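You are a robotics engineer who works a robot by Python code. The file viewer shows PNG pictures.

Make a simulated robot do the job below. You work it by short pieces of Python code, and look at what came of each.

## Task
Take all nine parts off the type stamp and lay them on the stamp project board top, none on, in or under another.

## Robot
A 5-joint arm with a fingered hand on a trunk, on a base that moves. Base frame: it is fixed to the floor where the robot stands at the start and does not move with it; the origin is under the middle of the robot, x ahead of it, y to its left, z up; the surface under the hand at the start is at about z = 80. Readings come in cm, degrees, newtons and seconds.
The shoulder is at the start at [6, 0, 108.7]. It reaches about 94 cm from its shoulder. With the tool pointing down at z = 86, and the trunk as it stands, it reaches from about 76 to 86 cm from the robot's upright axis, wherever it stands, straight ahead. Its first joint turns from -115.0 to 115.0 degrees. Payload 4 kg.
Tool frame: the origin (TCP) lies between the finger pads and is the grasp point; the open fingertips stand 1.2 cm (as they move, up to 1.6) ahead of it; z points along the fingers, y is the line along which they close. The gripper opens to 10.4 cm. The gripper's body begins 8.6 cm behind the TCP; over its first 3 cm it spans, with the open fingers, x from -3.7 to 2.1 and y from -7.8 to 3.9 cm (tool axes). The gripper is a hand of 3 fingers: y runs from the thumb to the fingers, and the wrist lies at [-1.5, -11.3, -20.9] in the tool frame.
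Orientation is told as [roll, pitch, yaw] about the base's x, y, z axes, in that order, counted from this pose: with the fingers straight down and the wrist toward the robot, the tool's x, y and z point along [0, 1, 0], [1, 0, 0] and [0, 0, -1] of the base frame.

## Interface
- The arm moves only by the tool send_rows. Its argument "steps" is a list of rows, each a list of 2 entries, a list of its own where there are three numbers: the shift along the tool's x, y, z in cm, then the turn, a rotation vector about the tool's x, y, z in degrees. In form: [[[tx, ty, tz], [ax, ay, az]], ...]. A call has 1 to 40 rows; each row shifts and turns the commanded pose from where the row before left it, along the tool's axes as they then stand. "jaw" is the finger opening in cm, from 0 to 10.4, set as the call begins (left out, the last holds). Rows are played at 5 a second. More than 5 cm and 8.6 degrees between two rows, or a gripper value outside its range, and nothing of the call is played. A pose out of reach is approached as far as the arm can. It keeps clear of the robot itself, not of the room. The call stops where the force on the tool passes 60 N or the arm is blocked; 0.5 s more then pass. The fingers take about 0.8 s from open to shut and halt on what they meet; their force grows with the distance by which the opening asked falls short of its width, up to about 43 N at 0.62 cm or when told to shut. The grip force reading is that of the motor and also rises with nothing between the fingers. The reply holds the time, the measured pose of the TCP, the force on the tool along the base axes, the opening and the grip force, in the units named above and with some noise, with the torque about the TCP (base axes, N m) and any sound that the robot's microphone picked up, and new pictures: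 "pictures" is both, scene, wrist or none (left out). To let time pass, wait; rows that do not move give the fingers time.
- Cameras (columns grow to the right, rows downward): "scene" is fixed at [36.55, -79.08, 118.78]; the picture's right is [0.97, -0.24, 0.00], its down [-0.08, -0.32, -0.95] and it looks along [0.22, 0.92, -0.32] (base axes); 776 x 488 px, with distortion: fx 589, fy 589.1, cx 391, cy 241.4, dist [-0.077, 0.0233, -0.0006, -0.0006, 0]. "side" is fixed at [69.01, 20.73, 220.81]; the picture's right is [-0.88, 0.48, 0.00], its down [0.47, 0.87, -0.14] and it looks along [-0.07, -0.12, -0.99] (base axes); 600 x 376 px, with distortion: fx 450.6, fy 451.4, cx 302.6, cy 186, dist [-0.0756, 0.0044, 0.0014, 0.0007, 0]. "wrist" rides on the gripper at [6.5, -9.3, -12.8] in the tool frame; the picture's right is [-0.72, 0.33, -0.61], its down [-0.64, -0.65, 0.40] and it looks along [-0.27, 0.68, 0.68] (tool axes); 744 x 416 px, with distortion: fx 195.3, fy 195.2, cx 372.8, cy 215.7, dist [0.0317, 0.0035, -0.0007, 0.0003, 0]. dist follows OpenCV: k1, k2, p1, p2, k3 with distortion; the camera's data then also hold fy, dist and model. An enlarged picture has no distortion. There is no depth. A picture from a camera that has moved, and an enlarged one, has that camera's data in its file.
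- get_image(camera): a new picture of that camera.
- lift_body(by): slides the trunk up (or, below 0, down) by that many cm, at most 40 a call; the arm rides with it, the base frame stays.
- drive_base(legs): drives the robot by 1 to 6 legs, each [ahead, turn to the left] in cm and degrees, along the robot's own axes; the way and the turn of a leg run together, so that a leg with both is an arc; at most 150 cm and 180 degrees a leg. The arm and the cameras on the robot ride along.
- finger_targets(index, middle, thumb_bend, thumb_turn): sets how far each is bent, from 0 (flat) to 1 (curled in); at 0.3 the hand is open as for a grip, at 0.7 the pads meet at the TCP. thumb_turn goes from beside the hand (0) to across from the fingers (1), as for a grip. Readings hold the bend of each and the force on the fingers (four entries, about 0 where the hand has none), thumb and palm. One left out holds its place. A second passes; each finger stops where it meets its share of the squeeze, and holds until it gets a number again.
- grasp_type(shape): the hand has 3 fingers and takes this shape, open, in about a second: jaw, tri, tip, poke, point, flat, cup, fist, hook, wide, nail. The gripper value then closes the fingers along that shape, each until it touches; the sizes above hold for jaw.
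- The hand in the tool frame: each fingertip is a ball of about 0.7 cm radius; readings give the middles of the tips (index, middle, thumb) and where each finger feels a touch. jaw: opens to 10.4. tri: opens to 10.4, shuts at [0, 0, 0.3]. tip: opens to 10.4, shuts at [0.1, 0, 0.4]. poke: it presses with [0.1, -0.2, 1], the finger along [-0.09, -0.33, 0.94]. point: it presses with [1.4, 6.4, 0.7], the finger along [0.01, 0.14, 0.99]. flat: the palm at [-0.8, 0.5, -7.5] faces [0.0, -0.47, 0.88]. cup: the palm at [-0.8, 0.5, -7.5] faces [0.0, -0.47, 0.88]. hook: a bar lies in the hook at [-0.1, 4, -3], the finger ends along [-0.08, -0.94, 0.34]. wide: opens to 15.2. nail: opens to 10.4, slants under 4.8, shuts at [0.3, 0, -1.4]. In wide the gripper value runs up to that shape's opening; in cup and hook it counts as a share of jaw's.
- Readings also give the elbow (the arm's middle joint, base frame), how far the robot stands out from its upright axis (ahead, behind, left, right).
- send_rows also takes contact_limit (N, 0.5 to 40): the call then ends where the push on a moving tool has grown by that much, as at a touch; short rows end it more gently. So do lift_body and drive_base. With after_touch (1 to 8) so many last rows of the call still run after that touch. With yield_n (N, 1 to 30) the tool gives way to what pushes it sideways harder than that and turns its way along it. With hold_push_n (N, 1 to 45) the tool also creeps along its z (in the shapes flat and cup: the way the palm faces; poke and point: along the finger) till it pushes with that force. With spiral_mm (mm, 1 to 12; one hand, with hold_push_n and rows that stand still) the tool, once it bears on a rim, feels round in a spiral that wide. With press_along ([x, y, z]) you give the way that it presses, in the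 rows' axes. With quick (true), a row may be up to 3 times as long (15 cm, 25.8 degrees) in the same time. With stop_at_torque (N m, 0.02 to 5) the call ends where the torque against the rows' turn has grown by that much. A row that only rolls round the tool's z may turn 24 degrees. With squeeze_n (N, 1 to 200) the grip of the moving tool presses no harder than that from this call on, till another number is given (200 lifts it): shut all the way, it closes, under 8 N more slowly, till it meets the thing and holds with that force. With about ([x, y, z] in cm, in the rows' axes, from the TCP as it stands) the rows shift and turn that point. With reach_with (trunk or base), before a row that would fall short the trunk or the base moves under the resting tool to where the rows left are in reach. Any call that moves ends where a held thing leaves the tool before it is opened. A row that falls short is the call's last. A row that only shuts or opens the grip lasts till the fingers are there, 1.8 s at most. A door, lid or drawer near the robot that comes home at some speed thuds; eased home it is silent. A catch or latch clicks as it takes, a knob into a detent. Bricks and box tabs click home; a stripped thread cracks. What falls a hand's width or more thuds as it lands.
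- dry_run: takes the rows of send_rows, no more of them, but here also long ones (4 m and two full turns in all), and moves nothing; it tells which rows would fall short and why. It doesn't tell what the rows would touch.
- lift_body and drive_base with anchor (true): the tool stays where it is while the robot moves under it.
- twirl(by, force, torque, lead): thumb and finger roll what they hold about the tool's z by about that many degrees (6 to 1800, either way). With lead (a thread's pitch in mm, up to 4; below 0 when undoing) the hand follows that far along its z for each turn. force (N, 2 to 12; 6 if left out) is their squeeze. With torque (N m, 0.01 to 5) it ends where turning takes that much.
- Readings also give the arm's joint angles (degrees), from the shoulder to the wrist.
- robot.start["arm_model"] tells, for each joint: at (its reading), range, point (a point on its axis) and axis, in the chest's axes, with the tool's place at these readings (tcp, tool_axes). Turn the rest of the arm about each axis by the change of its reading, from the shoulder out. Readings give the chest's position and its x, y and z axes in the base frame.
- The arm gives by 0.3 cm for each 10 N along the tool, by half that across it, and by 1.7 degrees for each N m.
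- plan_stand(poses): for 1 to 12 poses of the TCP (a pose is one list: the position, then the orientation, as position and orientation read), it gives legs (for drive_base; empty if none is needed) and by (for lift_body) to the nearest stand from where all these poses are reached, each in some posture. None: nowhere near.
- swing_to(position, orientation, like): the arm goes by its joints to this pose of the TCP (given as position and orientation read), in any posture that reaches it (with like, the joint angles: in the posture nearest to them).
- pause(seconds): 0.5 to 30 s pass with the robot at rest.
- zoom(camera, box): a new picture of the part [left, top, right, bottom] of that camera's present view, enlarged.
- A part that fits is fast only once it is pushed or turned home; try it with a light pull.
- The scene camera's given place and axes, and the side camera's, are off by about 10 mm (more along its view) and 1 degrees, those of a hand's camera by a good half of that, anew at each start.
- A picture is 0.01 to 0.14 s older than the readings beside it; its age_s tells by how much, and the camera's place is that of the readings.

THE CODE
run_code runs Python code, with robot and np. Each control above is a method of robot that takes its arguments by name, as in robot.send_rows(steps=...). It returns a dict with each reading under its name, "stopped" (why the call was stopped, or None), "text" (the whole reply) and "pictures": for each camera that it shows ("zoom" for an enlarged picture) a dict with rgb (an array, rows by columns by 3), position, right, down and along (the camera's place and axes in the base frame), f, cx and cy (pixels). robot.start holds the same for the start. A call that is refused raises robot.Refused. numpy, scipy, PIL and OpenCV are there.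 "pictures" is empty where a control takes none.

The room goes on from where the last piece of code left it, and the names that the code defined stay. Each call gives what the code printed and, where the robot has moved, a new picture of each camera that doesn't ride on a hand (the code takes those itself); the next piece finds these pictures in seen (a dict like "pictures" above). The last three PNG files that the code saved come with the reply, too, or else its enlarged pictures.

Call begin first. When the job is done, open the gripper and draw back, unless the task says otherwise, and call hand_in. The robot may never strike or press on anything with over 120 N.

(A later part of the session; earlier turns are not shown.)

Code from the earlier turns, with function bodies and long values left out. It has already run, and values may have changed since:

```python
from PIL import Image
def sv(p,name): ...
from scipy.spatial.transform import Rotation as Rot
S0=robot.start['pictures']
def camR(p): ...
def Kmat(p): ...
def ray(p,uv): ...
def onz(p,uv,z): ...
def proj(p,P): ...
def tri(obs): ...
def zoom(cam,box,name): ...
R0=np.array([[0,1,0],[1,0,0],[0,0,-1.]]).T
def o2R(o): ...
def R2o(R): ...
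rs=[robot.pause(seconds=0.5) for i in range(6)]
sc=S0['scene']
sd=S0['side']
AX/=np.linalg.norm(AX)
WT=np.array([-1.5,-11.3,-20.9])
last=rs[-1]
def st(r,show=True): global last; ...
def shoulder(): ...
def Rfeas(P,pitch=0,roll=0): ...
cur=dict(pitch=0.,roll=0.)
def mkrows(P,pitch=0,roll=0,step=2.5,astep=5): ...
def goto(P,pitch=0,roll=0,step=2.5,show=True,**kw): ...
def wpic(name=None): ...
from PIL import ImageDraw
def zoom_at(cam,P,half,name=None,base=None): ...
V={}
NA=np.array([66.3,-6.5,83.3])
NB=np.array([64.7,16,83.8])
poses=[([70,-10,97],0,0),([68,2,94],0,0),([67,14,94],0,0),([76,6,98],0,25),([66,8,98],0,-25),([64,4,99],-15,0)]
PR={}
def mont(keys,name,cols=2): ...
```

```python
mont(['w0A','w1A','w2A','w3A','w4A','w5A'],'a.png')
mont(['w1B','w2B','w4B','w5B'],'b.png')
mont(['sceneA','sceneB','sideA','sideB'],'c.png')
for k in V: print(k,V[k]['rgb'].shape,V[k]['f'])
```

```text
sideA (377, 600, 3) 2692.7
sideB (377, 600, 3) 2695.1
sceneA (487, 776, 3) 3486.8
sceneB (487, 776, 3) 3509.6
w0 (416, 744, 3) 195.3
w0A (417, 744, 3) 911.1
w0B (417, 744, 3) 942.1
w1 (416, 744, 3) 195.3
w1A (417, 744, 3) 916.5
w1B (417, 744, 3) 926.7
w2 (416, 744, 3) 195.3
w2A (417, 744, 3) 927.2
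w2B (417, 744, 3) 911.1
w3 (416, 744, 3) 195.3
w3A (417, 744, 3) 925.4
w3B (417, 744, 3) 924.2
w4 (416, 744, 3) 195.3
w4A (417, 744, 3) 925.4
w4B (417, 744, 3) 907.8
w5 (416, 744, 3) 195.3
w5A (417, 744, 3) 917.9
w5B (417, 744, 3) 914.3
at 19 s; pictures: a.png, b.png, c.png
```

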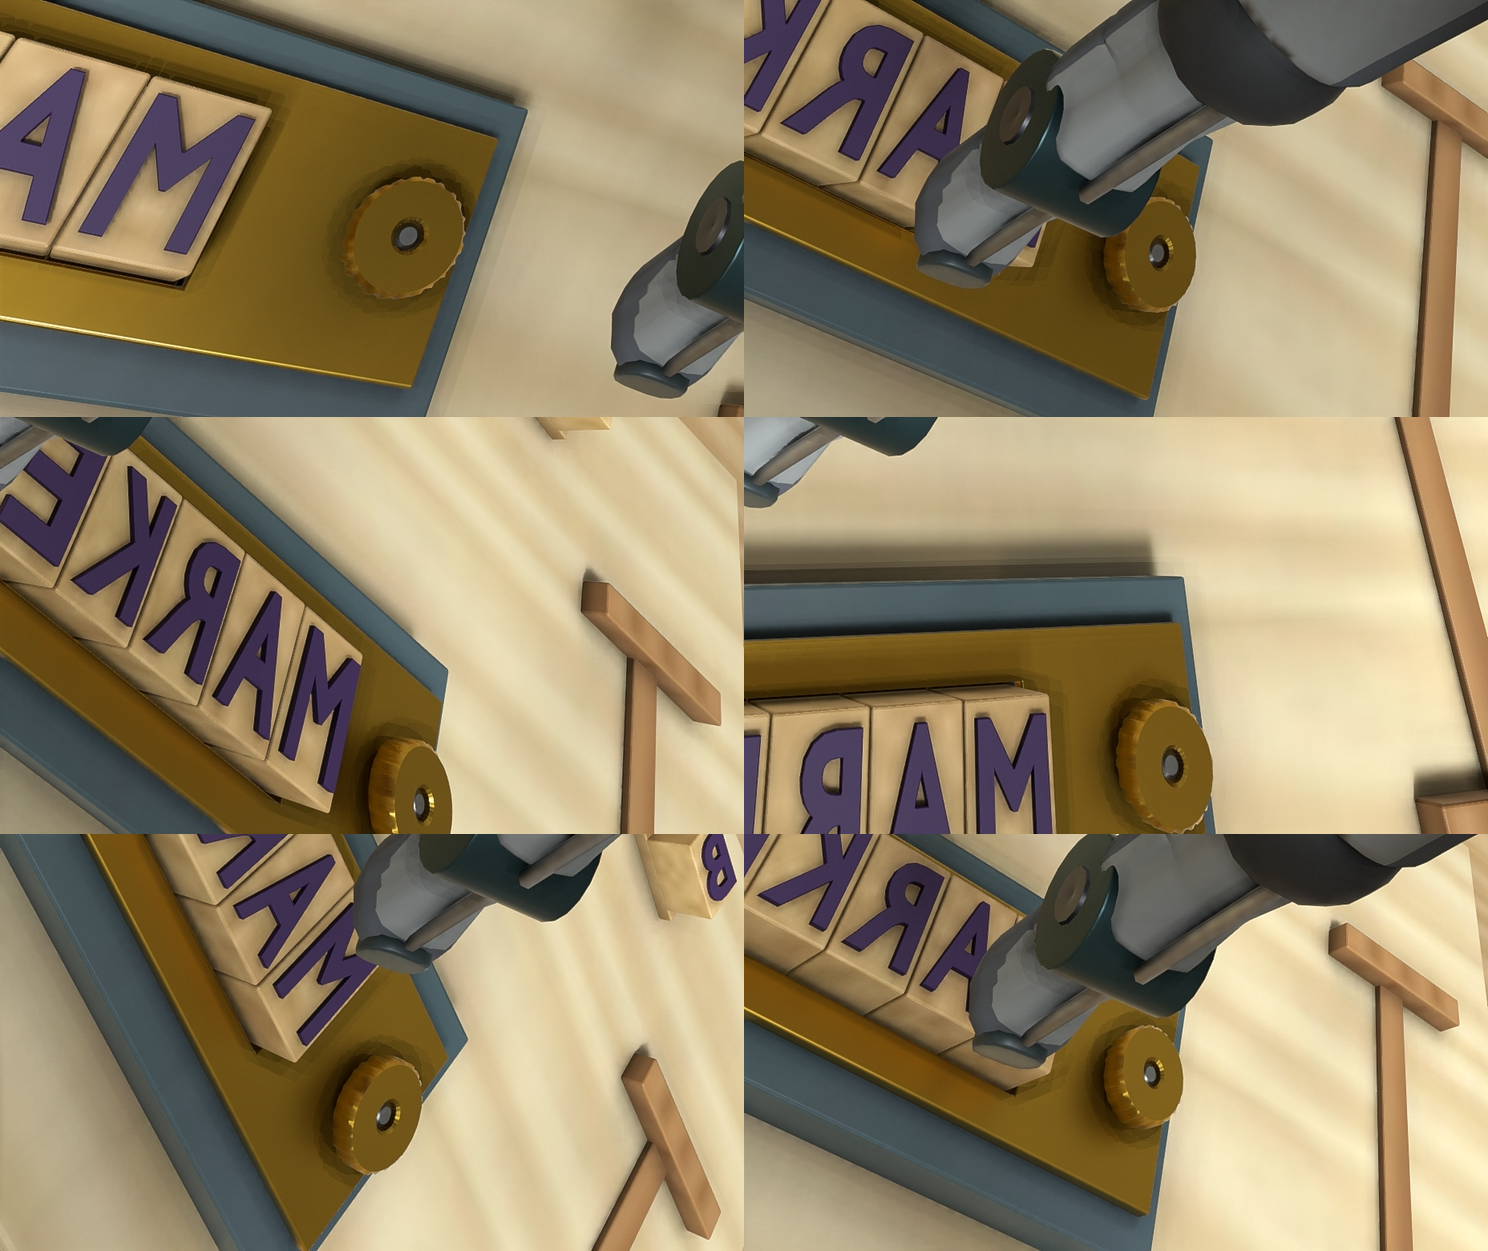

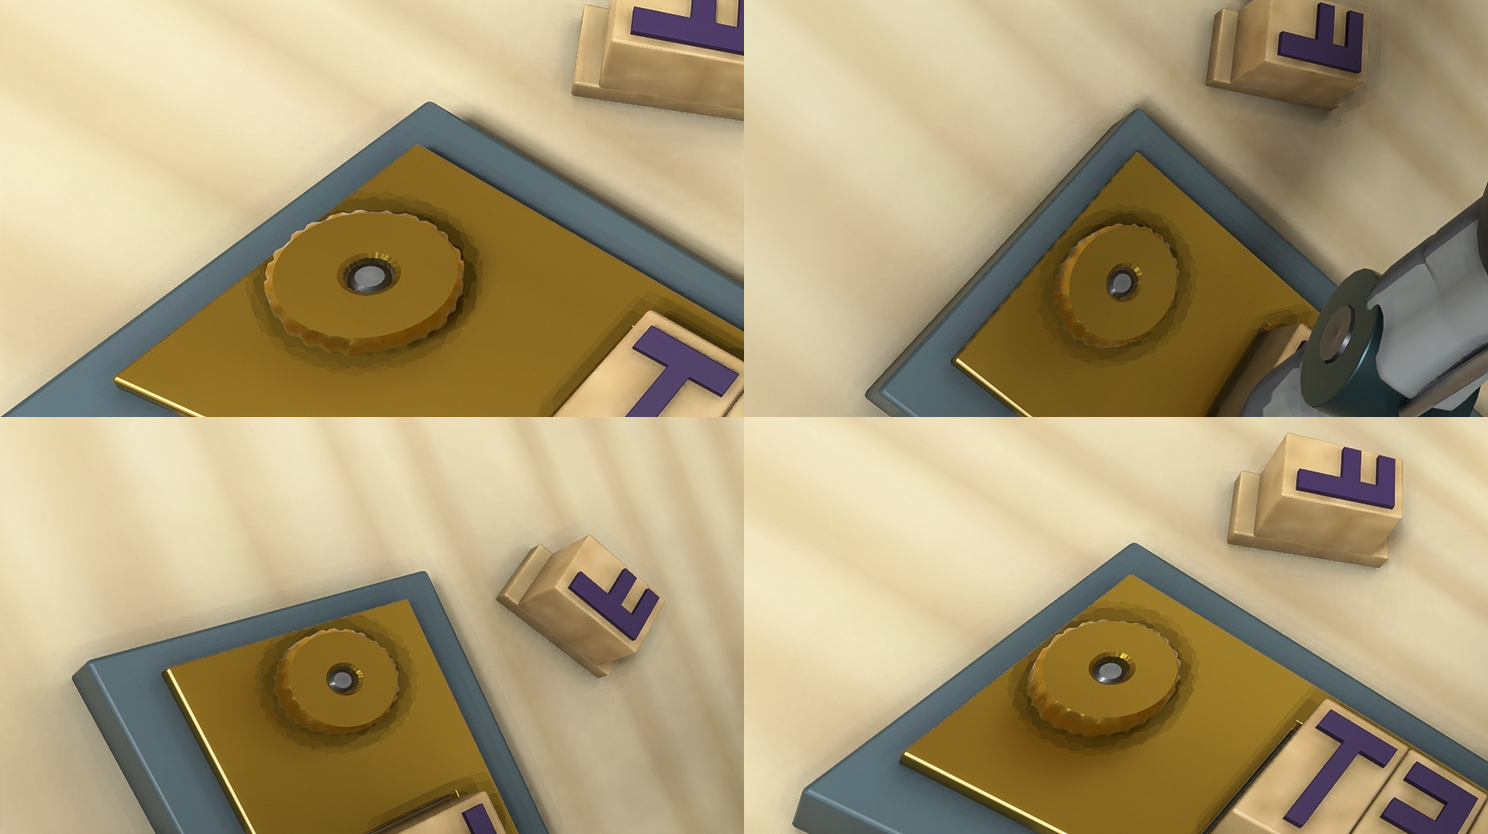

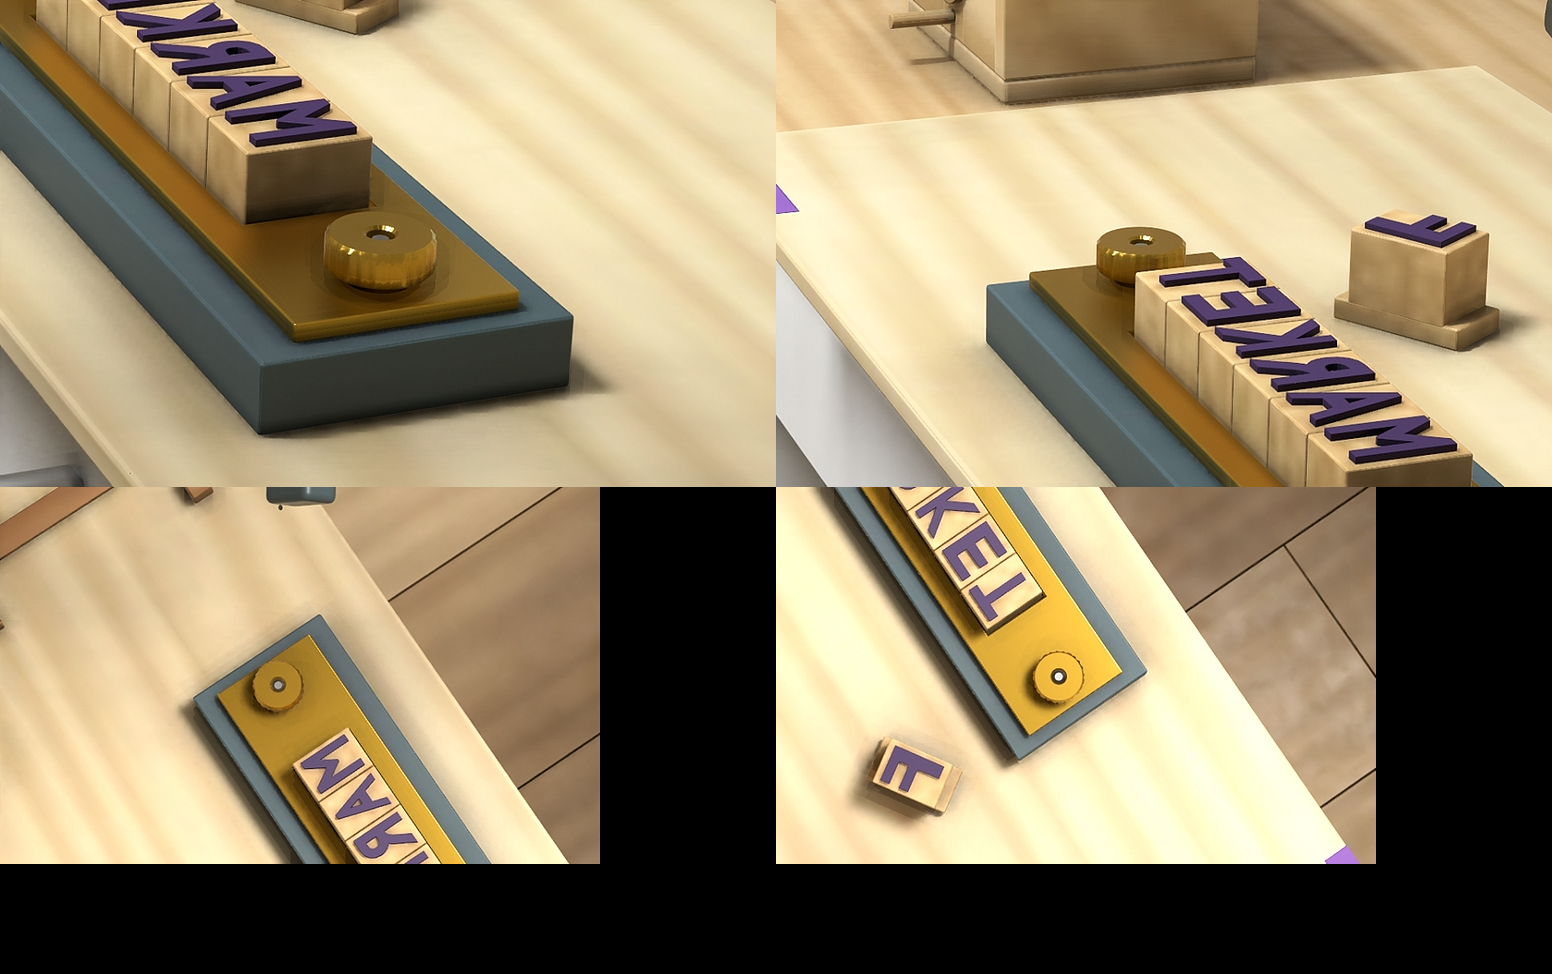

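```python
from scipy.optimize import least_squares
OB={
'w0A':((0,0),dict(nA=(408,236),pA0=(412,385),pA1=(497,138),bA1=(526,109),mA0=(188,276),mA1=(272,109))),
'w1A':((744,0),dict(nA=(1159,252),pA0=(1148,398),bA1=(1212,140))),
'w2A':((0,417),dict(nA=(423,804),bA1=(448,669),mA0=(331,812),pA1=(444,702))),
'w3A':((744,417),dict(nA=(1173,765),pA1=(1180,623),bA1=(1183,577),mA1=(1048,695))),
'w4A':((0,834),dict(nA=(387,1116),bA1=(467,1039),pA1=(447,1050),mA0=(296,1061))),
'w5A':((744,834),dict(nA=(1153,1074),pA0=(1146,1213))),
'w1B':((0,0),dict(nB=(369,274),pB0=(115,378),pB1=(418,144),bB1=(430,101),mB1=(652,310))),
'w2B':((744,0),dict(nB=(1123,283),pB0=(953,359),pB1=(1137,151),bB1=(1139,108),bB0=(877,397))),
'w4B':((0,417),dict(nB=(344,679),pB0=(168,669),pB1=(409,599),bB1=(427,571),bB0=(91,661),mB1=(489,791))),
'w5B':((744,417),dict(nB=(1111,668),pB0=(903,752),pB1=(1131,574),bB1=(1134,543),bB0=(803,790),mB1=(1326,699))),
'sceneA':((0,0),dict(nA=(380,232),pA0=(296,326),pA1=(518,291),bA0=(261,366),bA1=(573,317),mA0=(247,155),mA1=(372,139),gA0=(261,434),gA1=(569,384))),
'sceneB':((776,0),dict(nB=(1141,239),pB0=(1030,272),pB1=(1218,253),bB0=(987,284),mB0=(1135,272),gB0=(987,343))),
'sideA':((0,487),dict(nA=(278,685),pA0=(310,635),pA1=(218,694),bA0=(320,615),bA1=(194,698),mA0=(348,729),mA1=(293,766))),
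'sideB':((776,487),dict(nB=(1058,677),pB0=(1121,675),pB1=(1029,735),bB0=(1146,671),bB1=(1020,755),mB0=(1043,595),mB1=(986,630))),
}
names=['cx','cy','yaw','zg','zb','zp','zm','zn','bl','bw','pl','pw','ml','mw','nl']
x0=np.array([65.5,4.5,5,80,82,82.5,84.4,83.8,13.7,4.1,12.8,3,7,1.7,11.2])
def spt(m,u,v,z):
    a=np.radians(m['yaw']);return np.array([m['cx']+u*np.cos(a)-v*np.sin(a),m['cy']+u*np.sin(a)+v*np.cos(a),z])
def mpt(m,n):
    sv_=-1 if n[1]=='A' else 1
    if n[0]=='n': return spt(m,0,sv_*m['nl'],m['zn'])
    su=-1 if n[2]=='0' else 1
    k={'g':'b'}.get(n[0],n[0])
    return spt(m,su*m[k+'w'],sv_*m[k+'l'],m['z'+n[0]])
def corr(p,cam,c,Rt=None):
    q=dict(p);Rc=camR(p)
    dR=Rot.from_rotvec(c[3:],degrees=True).as_matrix()
    if cam=='wrist':
        q['position']=np.array(p['position'])+Rt@c[:3];Rn=Rc@(Rt@dR@Rt.T).T
    else:
        q['position']=np.array(p['position'])+c[:3];Rn=Rc@dR.T
    q['right'],q['down'],q['along']=Rn
    return q
def res(x,verbose=False):
    m=dict(zip(names,x[:15]));C=dict(wrist=x[15:21],scene=x[21:27],side=x[27:33]);out=[]
    for k,(off,d) in OB.items():
        cam='wrist' if k[0]=='w' else k[:-1]
        q=corr(V[k],cam,C[cam],o2R(PR[int(k[1])]['orientation']) if cam=='wrist' else None)
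        e=proj(q,[mpt(m,n) for n in d])-(np.array(list(d.values()))-off)
        if verbose: print(k,np.round(e,1).tolist())
        out+=list(e.ravel()/1.5)
    out+=list(C['wrist']/np.array([.4,.4,.4,.5,.5,.5]))+list(C['scene']/1.)+list(C['side']/np.array([1,1,2,1,1,1]))
    return np.array(out)
s=least_squares(res,np.r_[x0,np.zeros(18)],loss='soft_l1')
res(s.x,True)
M=dict(zip(names,s.x[:15]));CC=dict(wrist=s.x[15:21],scene=s.x[21:27],side=s.x[27:33])
sg=np.sqrt(np.diag(np.linalg.inv(s.jac.T@s.jac)))
print({k:(round(v,2),round(e,2)) for (k,v),e in zip(M.items(),sg)});print(CC)
print(mpt(M,'nA'),mpt(M,'nB'))
```

```text
w0A [[1.4, -0.4], [-1.6, 4.2], [0.9, 1.3], [2.3, 0.7], [-0.1, -0.7], [0.0, -0.4]]
w1A [[1.7, -1.1], [-0.3, -0.4], [0.9, -1.4]]
w2A [[-1.6, 0.3], [-1.4, 1.1], [-3.1, 0.8], [-4.1, 0.3]]
w3A [[-0.3, 0.1], [-1.6, 0.4], [-1.1, -0.2], [-0.0, -0.8]]
w4A [[0.7, -2.5], [0.7, -1.4], [0.7, 5.1], [-0.2, -0.7]]
w5A [[2.5, 1.3], [4.7, 3.9]]
w1B [[-1.2, -4.3], [-6.4, -3.3], [-2.2, -3.7], [-2.6, -4.5], [-3.0, -4.8]]
w2B [[1.0, -0.7], [1.5, 1.0], [-0.5, 1.3], [-1.2, -0.2], [1.1, -5.9]]
w4B [[2.1, 0.1], [0.2, -0.1], [-1.4, 0.6], [-0.8, -0.0], [-1.6, 0.5], [-2.8, -1.3]]
w5B [[4.6, 3.4], [2.5, 4.8], [2.5, 3.0], [2.1, 1.5], [2.2, 4.1], [3.9, 1.5]]
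sceneA [[0.4, 1.5], [-1.1, -0.2], [0.3, 0.3], [1.4, -0.6], [0.2, -0.6], [0.4, -0.6], [0.5, -1.8], [-1.5, 0.8], [-0.8, 0.2]]
sceneB [[0.5, 1.8], [0.2, 0.6], [-5.9, -1.4], [-0.0, 0.8], [0.8, 0.8], [-0.1, -2.2]]
sideA [[0.8, 0.7], [-0.3, 0.2], [-0.1, 1.7], [0.6, -0.2], [-0.1, 0.4], [-0.3, -0.8], [0.2, -1.6]]
sideB [[0.1, -0.2], [0.5, -2.9], [-0.3, 0.4], [0.5, 0.6], [-1.7, 4.2], [-1.3, -2.2], [0.9, -0.0]]
{'cx': (np.float64(64.83), np.float64(0.07)), 'cy': (np.float64(3.26), np.float64(0.03)), 'yaw': (np.float64(5.65), np.float64(0.07)), 'zg': (np.float64(80.87), np.float64(0.12)), 'zb': (np.float64(82.64), np.float64(0.11)), 'zp': (np.float64(83.14), np.float64(0.11)), 'zm': (np.float64(84.95), np.float64(0.11)), 'zn': (np.float64(84.35), np.float64(0.11)), 'bl': (np.float64(13.4), np.float64(0.02)), 'bw': (np.float64(3.96), np.float64(0.02)), 'pl': (np.float64(12.72), np.float64(0.02)), 'pw': (np.float64(2.86), np.float64(0.01)), 'ml': (np.float64(7.2), np.float64(0.02)), 'mw': (np.float64(1.67), np.float64(0.01)), 'nl': (np.float64(11.14), np.float64(0.02))}
{'wrist': array([-0.24, -0.04,  0.32, -0.25, -0.42, -0.39]), 'scene': array([ 1.72,  1.24,  0.28, -0.58,  0.01,  0.77]), 'side': array([-0.32, -0.93,  0.04, -0.21,  0.6 ,  0.1 ])}
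[65.93 -7.83 84.35] [63.73 14.35 84.35]
at 19 s; pictures: none, as the robot has not moved
```

```python
Z=[[0,0,0],[0,0,0]]
def cw(p): return corr(p,'wrist',CC['wrist'],o2R(last['orientation']))
def cs(p,cam): return corr(p,cam,CC[cam])
def tipsW(r=None):
    r=r or last
    return np.array(r['position'])+np.array(r['fingertips'])@o2R(r['orientation']).T
goto([76,2,92])
for shp,gaps in [('jaw',[7.5,5.7,4.5,3.3]),('nail',[7.5,5.7,4.8,3.6,2.6]),('tip',[7.5,5.7,4.5,3.3,2.6])]:
    r=st(robot.grasp_type(shape=shp),False)
    for g in gaps:
        r=st(robot.send_rows(steps=[Z]*4,jaw=g),False)
        print(shp,g,r['finger_gap'],r['fingertips'],r['bend'])
        if g in(5.7,2.6,3.3):
            V[f'{shp}{g}']=zoom_at('scene',np.array(r['position'])+[0,0,2],65,base=cs(S0['scene'],'scene'))
            q=cs(V[f'{shp}{g}'],'scene');im=Image.fromarray(q['rgb'].astype(np.uint8));d=ImageDraw.Draw(im)
            for T in tipsW():
                u,v=proj(q,T)[0];rr=0.7*q['f']/np.linalg.norm(T-q['position']);d.ellipse([u-rr,v-rr,u+rr,v+rr],outline='red')
            V[f'o{shp}{g}']=dict(rgb=np.array(im))
mont(['ojaw5.7','ojaw3.3','onail5.7','onail2.6','otip5.7','otip2.6'],'a.png')
```

```text
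t 20.8 P [76.14, 2.1, 91.85] O [0.1, 0.3, 0.3] F [0.5, 0.3, 0.0] gap 10.35 ff 0.0 stop None
jaw 7.5 7.31 [[0.61, 4.38, 0.41], [-1.06, 4.5, 0.4], [0.09, -4.6, 0.36]] [0.41, 0.41, 0.42, 0.99]
jaw 5.7 5.55 [[0.61, 3.52, 0.37], [-1.12, 3.54, 0.35], [0.04, -3.6, 0.33]] [0.48, 0.48, 0.5, 1.0]
jaw 4.5 4.5 [[0.54, 2.96, 0.42], [-1.19, 2.96, 0.5], [-0.01, -3.2, 0.37]] [0.53, 0.52, 0.51, 1.0]
jaw 3.3 3.24 [[0.64, 2.3, 0.39], [-1.11, 2.41, 0.44], [-0.02, -2.36, 0.27]] [0.58, 0.57, 0.58, 1.0]
nail 7.5 7.17 [[-0.04, 4.34, 0.41], [-0.94, -0.42, -4.67], [0.03, -4.5, 0.32]] [0.41, 0.93, 0.43, 1.0]
nail 5.7 5.67 [[0.05, 3.49, -0.71], [-0.94, -0.42, -4.67], [0.02, -3.68, -0.84]] [0.53, 0.93, 0.38, 1.0]
nail 4.8 4.8 [[0.08, 3.04, -1.44], [-0.94, -0.42, -4.67], [0.08, -3.26, -1.4]] [0.6, 0.93, 0.38, 1.0]
nail 3.6 3.65 [[0.27, 2.46, -1.38], [-0.94, -0.42, -4.67], [0.1, -2.56, -1.47]] [0.67, 0.93, 0.47, 1.0]
nail 2.6 2.63 [[0.21, 2.0, -1.33], [-0.94, -0.42, -4.67], [0.16, -2.07, -1.48]] [0.71, 0.93, 0.5, 1.0]
tip 7.5 7.43 [[0.1, 4.42, 0.41], [-0.94, -0.42, -4.67], [-0.03, -4.6, 0.3]] [0.41, 0.93, 0.41, 1.0]
tip 5.7 5.43 [[0.05, 3.52, 0.37], [-0.94, -0.42, -4.67], [-0.01, -3.58, 0.29]] [0.48, 0.93, 0.51, 1.0]
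tip 4.5 4.31 [[-0.04, 3.0, 0.46], [-0.94, -0.42, -4.67], [0.05, -2.97, 0.32]] [0.52, 0.93, 0.54, 1.0]
tip 3.3 3.2 [[0.09, 2.24, 0.42], [-0.94, -0.42, -4.67], [0.04, -2.44, 0.34]] [0.57, 0.93, 0.58, 1.0]
tip 2.6 2.67 [[-0.02, 1.99, 0.44], [-0.94, -0.42, -4.67], [-0.07, -2.13, 0.26]] [0.6, 0.93, 0.61, 1.0]
at 45 s; pictures: scene, side, a.png
```

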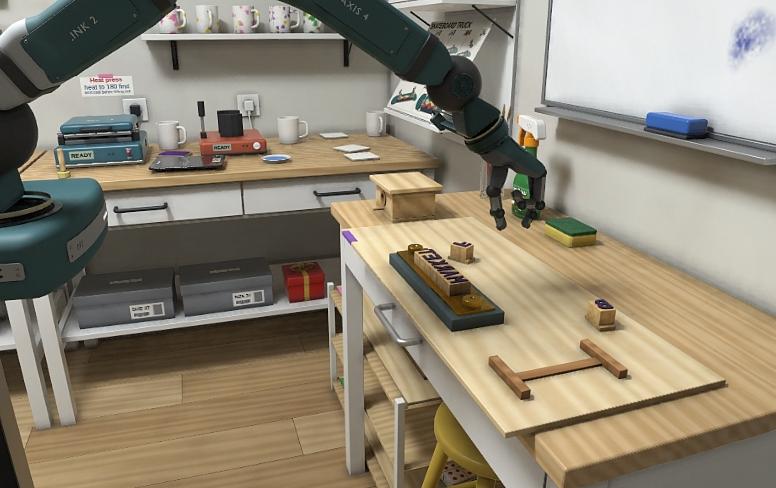

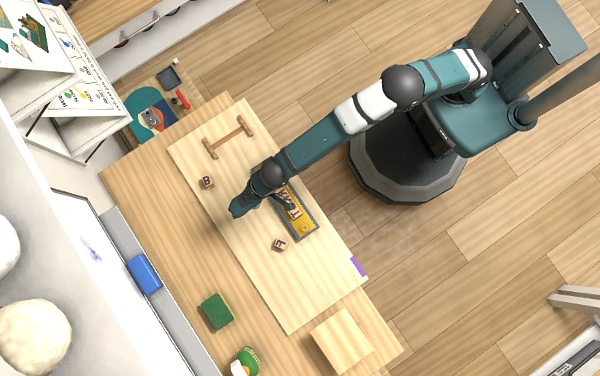

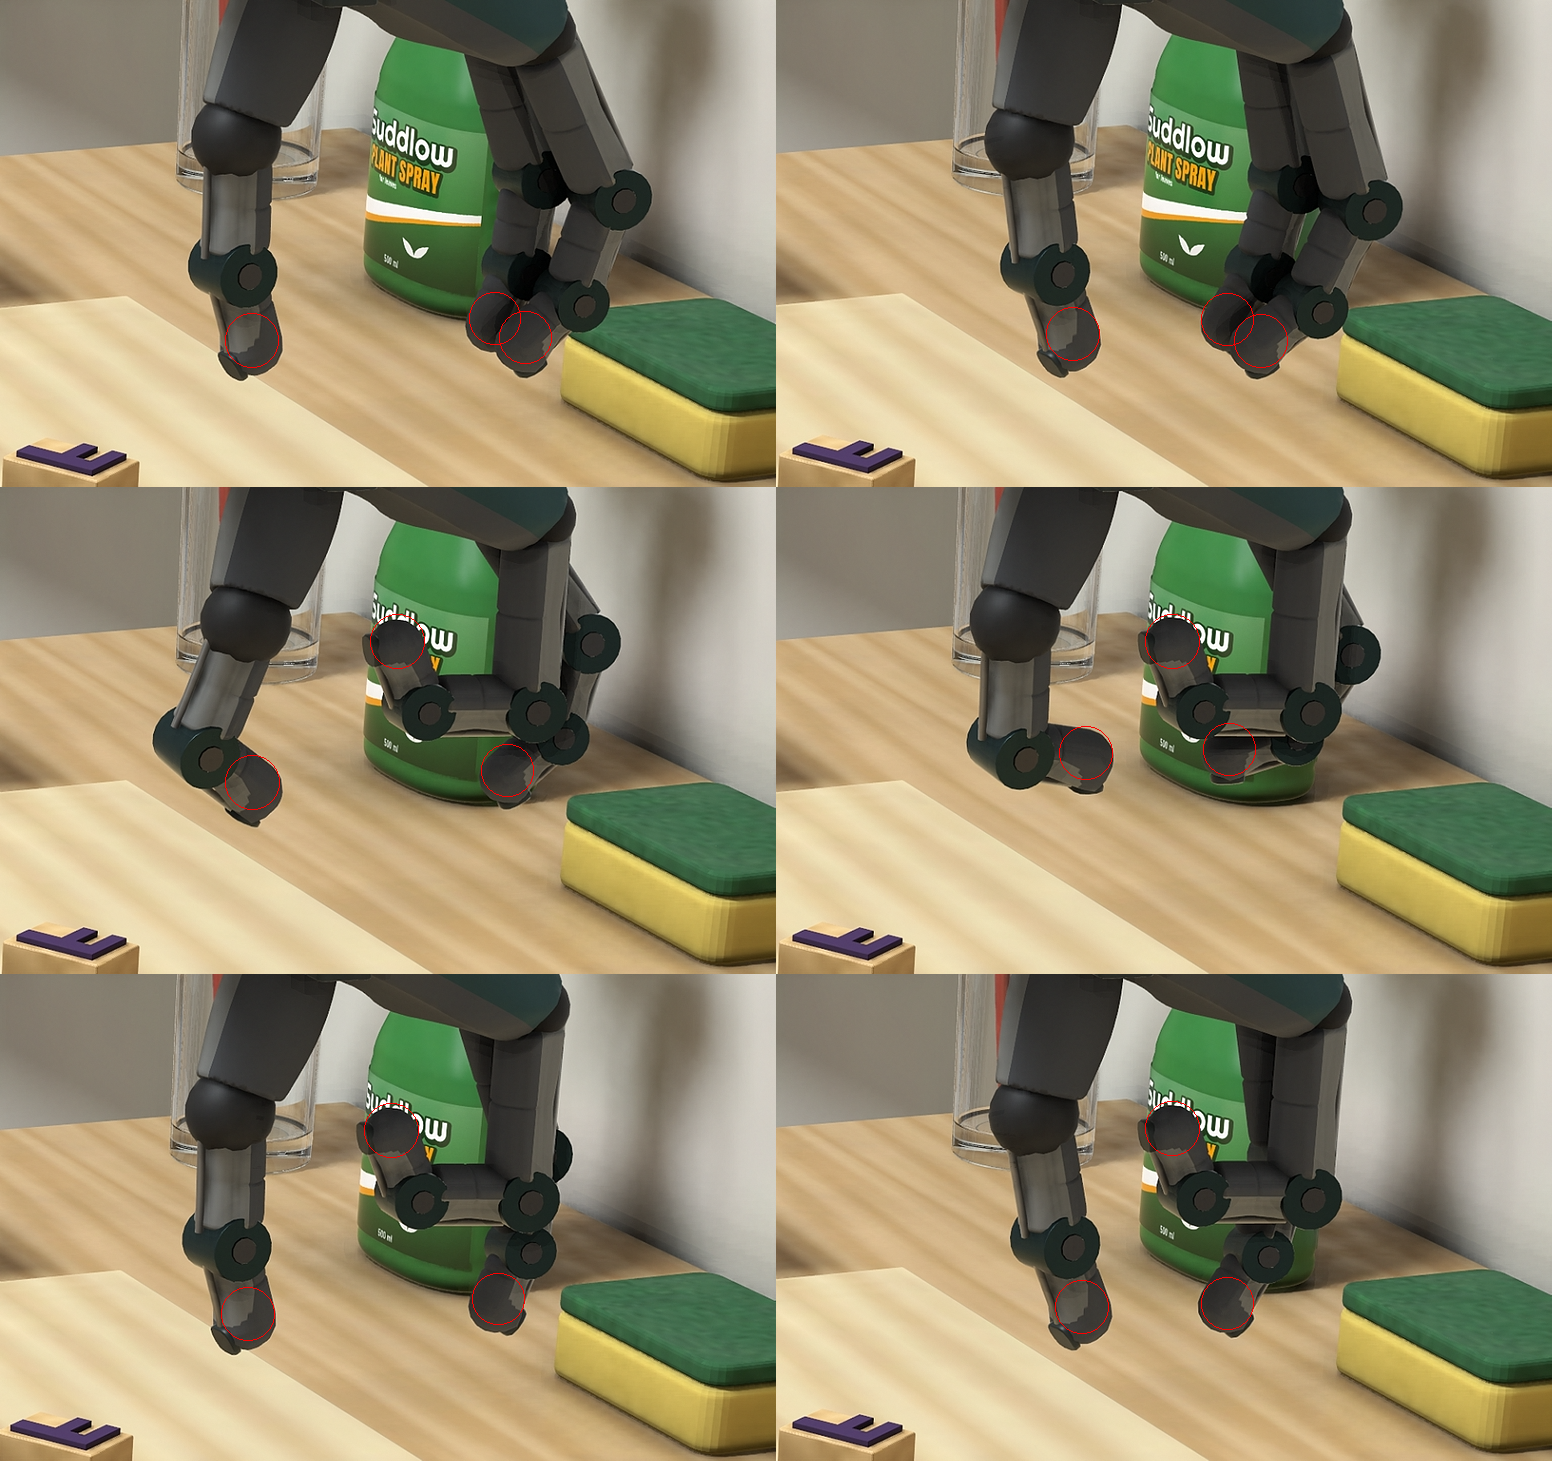

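```python
def fine(P,pitch=0,roll=0,tol=0.05,n=3,**kw):
    for i in range(n):
        st(robot.pause(seconds=0.5),False)
        e=np.array(P)-last['position']
        if np.linalg.norm(e)<tol: break
        goto(P,pitch,roll,show=False,**kw)
    else: st(robot.pause(seconds=0.5),False)
    print('fine',last['position'],last['orientation'])
def vmove(dz,step=0.3,show=True,**kw):
    n=int(np.ceil(abs(dz)/step));v=(o2R(last['orientation']).T@np.array([0,0,dz/n])).tolist()
    return st(robot.send_rows(steps=[[v,[0,0,0]]]*n,**kw),show)
st(robot.send_rows(steps=[Z]*3,jaw=3.8))
goto([76,2,83.5]);fine([76,2,83.5])
r=vmove(-2.4,0.1,contact_limit=2)
print(r['text'])
r=st(robot.pause(seconds=0.5));print(r['mean force'] if 'mean force' in r else r.keys(),tipsW())
zoom_at('scene',np.array(r['position']),65,'a.png',base=cs(S0['scene'],'scene'))
vmove(3,1)
```

```text
t 45.9 P [76.15, 2.09, 91.86] O [0.1, 0.3, 0.3] F [-0.8, -0.2, 0.0] gap 3.84 ff 0.1 stop None
t 47.2 P [75.95, 2.08, 83.64] O [0.0, -0.2, 0.4] F [0.0, -0.6, 0.3] gap 3.84 ff 0.0 stop None
fine [75.9, 1.98, 83.28] [0.0, -0.2, 0.4]
t 54.0 P [75.94, 1.97, 82.08] O [0.0, -0.2, 0.4] F [0.3, -0.7, 0.1] gap 3.84 ff 0.1 stop stopped in row 14: the force on the tool changed by as much as was asked; the commanded pose now lies on the row's line, as far along as the tool got
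clock: 54.0
position: [75.94, 1.97, 82.08]
orientation: [0.0, -0.2, 0.4]
ft_force: [0.3, -0.7, 0.1]
ft_torque: [0.01, 0.01, -0.02]
finger_gap: 3.84
finger_force: 0.1
shape: tip
bend: [0.55, 0.93, 0.56, 1.0]
finger forces: [0.1, 0.0, 0.0, 0.1, 0.6, 0.1]
fingertips: [[-0.04, 2.64, 0.36], [-0.94, -0.42, -4.67], [-0.04, -2.73, 0.28]]
touch: [-, -, [0.33, -3.01, 1.23]]
joint angles: [-0.4, 55.9, 0.0, 77.4, 0.0, 9.5, 0.0]
elbow: [36.15, 0.26, 124.75]
joints allow a turn about the tool's z of: [0.0, 0.0]
trunk travel left (down, up): [-60.0, 39.0]
robot x, y, heading: [-0.36, -0.23, -0.1]
stands out: [81.0, 28.6, 32.6, 32.6]
chest position: [-0.01, -0.08, 108.71]
chest axes: [[1.0, 0.0, 0.0], [0.0, 1.0, -0.0001], [0.0, 0.0001, 1.0]]
stopped in row 14: the force on the tool changed by as much as was asked; the commanded pose now lies on the row's line, as far along as the tool got
t 54.5 P [75.84, 2.01, 82.09] O [0.0, -0.2, 0.4] F [0.1, 0.2, 0.1] gap 3.91 ff 0.0 stop None
[0.11, 0.0, 0.64] [[78.48  1.99 81.74]
 [75.41  1.07 86.76]
 [73.11  1.95 81.8 ]]
t 55.5 P [75.84, 1.78, 85.16] O [-0.1, -0.2, 0.4] F [0.2, 0.0, -0.5] gap 3.91 ff 0.1 stop None
at 55 s; pictures: scene, side, a.png
```

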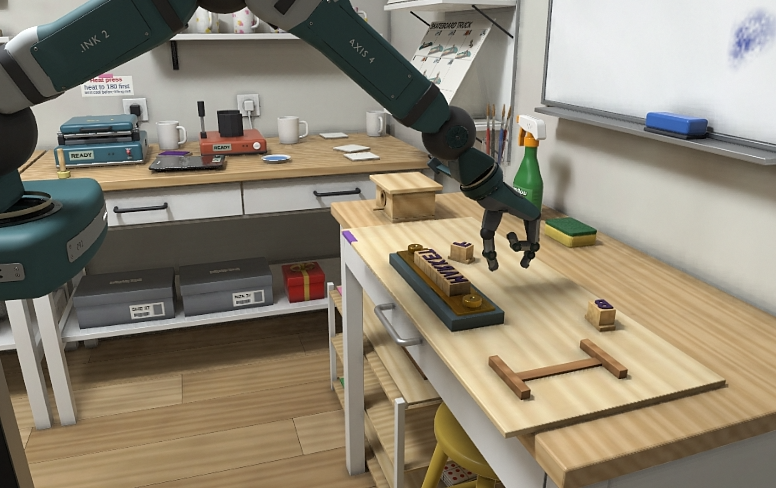

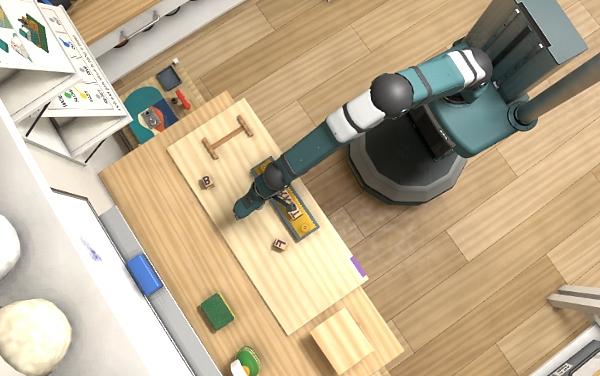

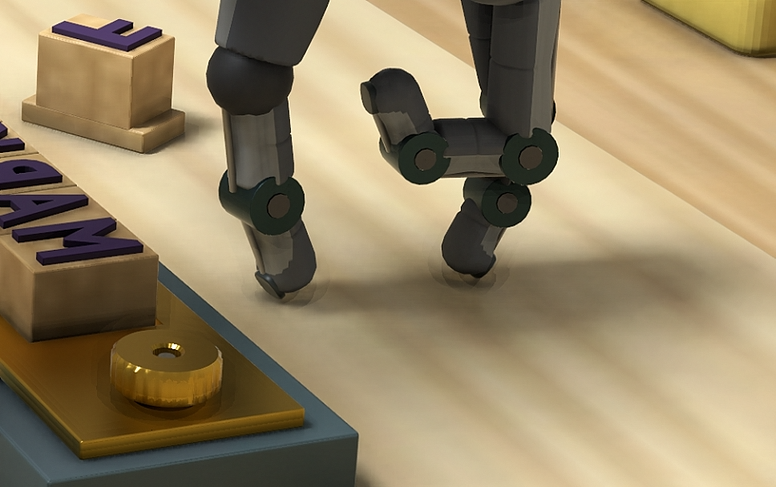

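```python
def fine(P,pitch=0,roll=0,tol=0.07,n=4,gain=0.7,**kw):
    P=np.array(P,float)
    for i in range(n+1):
        st(robot.pause(seconds=0.5),False)
        e=P-last['position']
        if np.linalg.norm(e)<tol or i==n: break
        goto(np.array(last['position'])+gain*e,pitch,roll,show=False,**kw)
    print('fine',i,last['position'],last['orientation'])
SC=cs(S0['scene'],'scene');SD=cs(S0['side'],'side')
def look(P=None,name='a.png',hs=55,hw=65,marks=None,side=False):
    P=np.array(last['position']) if P is None else np.array(P)
    V['ls']=cs(zoom_at('scene',P,hs,base=SC),'scene')
    V['lwf']=cw(wpic());V['lw']=cw(zoom_at('wrist',P,hw,base=V['lwf']))
    ks=['ls','lw']
    if side: V['ld']=cs(zoom_at('side',P,50,base=SD),'side');ks.append('ld')
    for k in ks:
        im=Image.fromarray(V[k]['rgb'].astype(np.uint8));d=ImageDraw.Draw(im)
        if marks is not None:
            for u,v in proj(V[k],marks): d.ellipse([u-2,v-2,u+2,v+2],fill='red')
        V['o'+k]=dict(rgb=np.array(im))
    mont(['o'+k for k in ks],name)
NA=mpt(M,'nA');NB=mpt(M,'nB')
goto([76,2,89]);goto([NA[0],NA[1],89]);goto([NA[0],NA[1],86.2],step=1);fine([NA[0],NA[1],86.2])
look(NA+[0,0,0.8],marks=[NA,last['position']])
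```

```text
t 56.2 P [75.94, 2.12, 88.9] O [-0.1, -0.3, 0.4] F [0.7, 0.0, -1.0] gap 3.91 ff 0.1 stop None
t 57.9 P [66.18, -7.7, 89.25] O [0.1, 0.6, -8.7] F [0.6, -0.3, 1.2] gap 3.91 ff 0.0 stop None
t 59.7 P [65.91, -7.99, 86.09] O [-0.2, 0.1, -8.7] F [0.5, 0.1, 0.3] gap 3.91 ff 0.0 stop None
fine 1 [65.93, -7.88, 86.16] [-0.2, -0.3, -8.8]
at 61 s; pictures: scene, side, a.png
```

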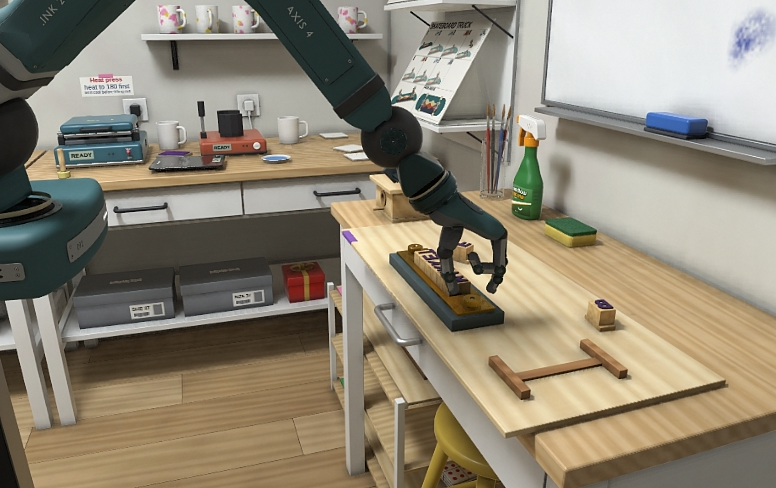

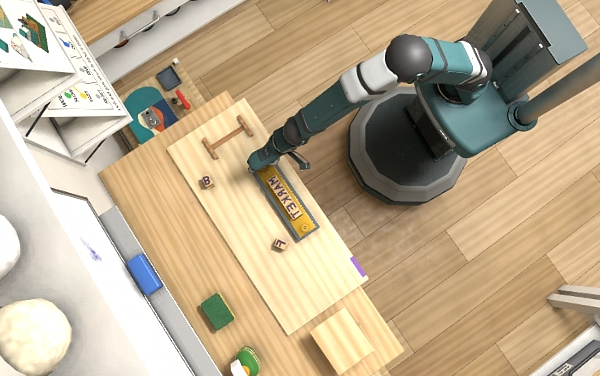

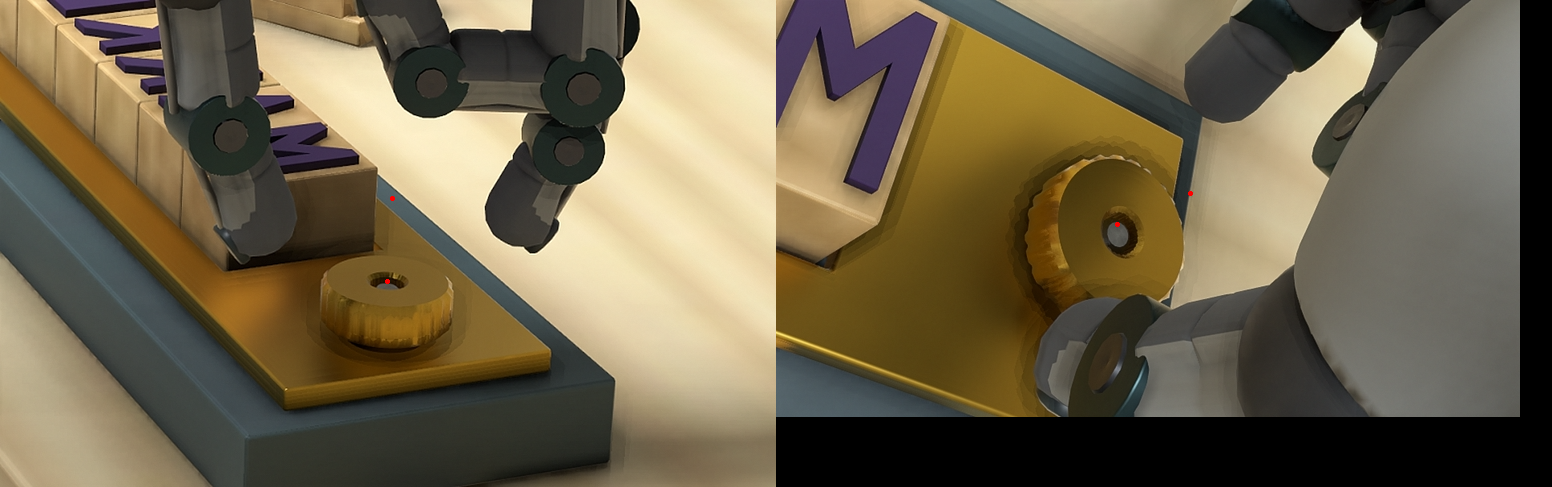

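```python
print(onz(V['lw'],(1121-776,233),84.35))
goto([NA[0]-0.03,NA[1]-0.03,84.55],step=0.2,contact_limit=3)
fine([NA[0]-0.03,NA[1]-0.03,84.5],contact_limit=3)
r=st(robot.send_rows(steps=[Z]*6,jaw=0,squeeze_n=4));print(r['text'])
look(NA,marks=[NA,last['position']])
```

```text
[65.83 -7.93 84.35]
t 63.5 P [65.85, -7.81, 84.46] O [-0.1, 0.1, -8.8] F [-0.1, -0.4, 1.0] gap 3.91 ff 0.1 stop None
fine 0 [65.85, -7.82, 84.48] [-0.1, 0.1, -8.8]
t 66.2 P [65.85, -7.83, 84.5] O [-0.1, 0.1, -8.8] F [-0.7, 0.7, 0.3] gap 2.13 ff 4.3 stop None
clock: 66.2
position: [65.85, -7.83, 84.5]
orientation: [-0.1, 0.1, -8.8]
ft_force: [-0.7, 0.7, 0.3]
mean force: [0.05, 0.08, 0.41]
ft_torque: [-0.02, -0.02, -0.02]
finger_gap: 2.13
finger_force: 4.3
shape: tip
bend: [0.61, 0.98, 0.62, 1.0]
finger forces: [3.5, 0.1, 0.1, 0.0, 3.4, 0.0]
fingertips: [[-0.03, 1.83, 0.36], [-0.85, -0.27, -5.51], [0.05, -1.86, 0.3]]
touch: [[-0.05, 1.24, 0.54], -, [0.02, -1.18, 0.29]]
joint angles: [8.9, 41.0, 0.0, 102.7, 0.0, -0.7, -0.2]
elbow: [30.66, -3.96, 131.68]
joints allow a turn about the tool's z of: [0.0, 0.0]
trunk travel left (down, up): [-60.0, 39.0]
robot x, y, heading: [-0.36, -0.23, -0.1]
stands out: [70.4, 28.6, 32.6, 32.6]
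chest position: [-0.01, -0.08, 108.71]
chest axes: [[1.0, 0.0, 0.0], [0.0, 1.0, -0.0001], [0.0, 0.0001, 1.0]]
at 66 s; pictures: scene, side, a.png
```

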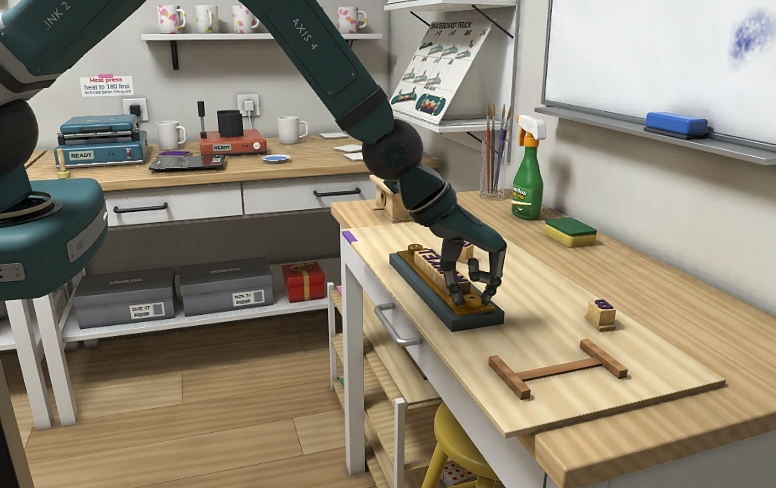

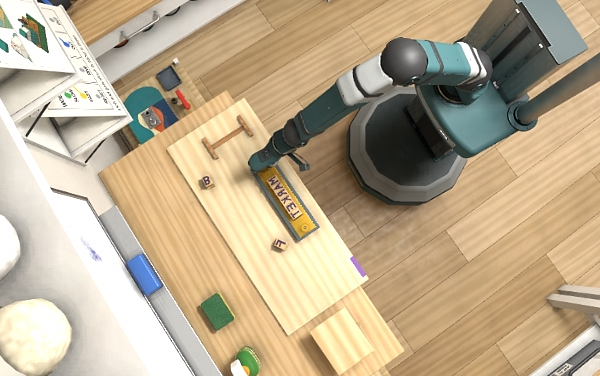

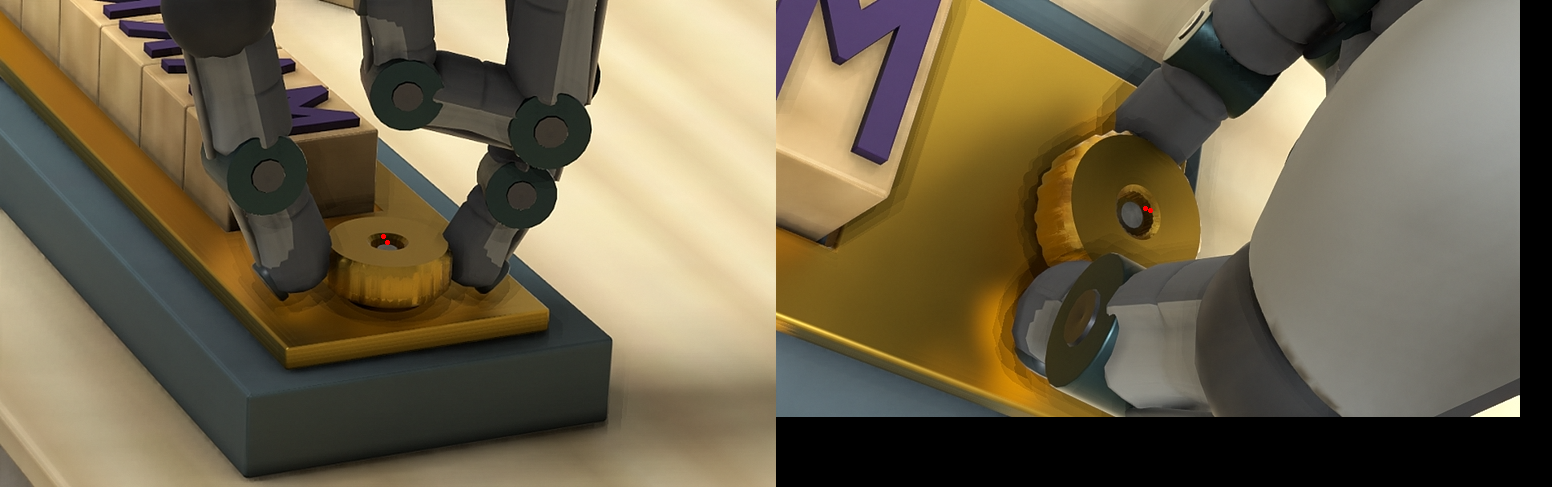

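```python
V['n0']=V['ls']
r=st(robot.twirl(by=-360,lead=-1.0,force=7));print(r['text'])
look(NA,marks=[NA,last['position']])
```

```text
t 66.9 P [65.84, -7.82, 84.51] O [-0.1, 0.1, -8.8] F [-0.5, -0.5, 0.6] gap 1.92 ff 7.0 stop the wrist has no room to roll
clock: 66.9
position: [65.84, -7.82, 84.51]
orientation: [-0.1, 0.1, -8.8]
ft_force: [-0.5, -0.5, 0.6]
ft_torque: [-0.04, -0.03, -0.01]
finger_gap: 1.92
finger_force: 7.0
shape: tip
bend: [0.61, 1.0, 0.63, 1.0]
finger forces: [6.5, 0.1, 0.1, 0.0, 6.6, 0.1]
fingertips: [[-0.03, 1.83, 0.36], [-0.93, -0.29, -5.72], [0.05, -1.86, 0.3]]
touch: [[0.02, 1.35, 0.5], -, [0.1, -1.22, 0.26]]
joint angles: [8.9, 41.0, 0.0, 102.7, 0.0, -0.7, -0.2]
elbow: [30.66, -3.96, 131.68]
trunk travel left (down, up): [-60.0, 39.0]
robot x, y, heading: [-0.36, -0.23, -0.1]
stands out: [70.4, 28.6, 32.6, 32.6]
chest position: [-0.01, -0.08, 108.71]
chest axes: [[1.0, 0.0, 0.0001], [0.0, 1.0, -0.0001], [-0.0001, 0.0001, 1.0]]
fingers rolled: 0.0
strokes: 0
stopped: the wrist has no room to roll
at 67 s; pictures: scene, side, a.png
```

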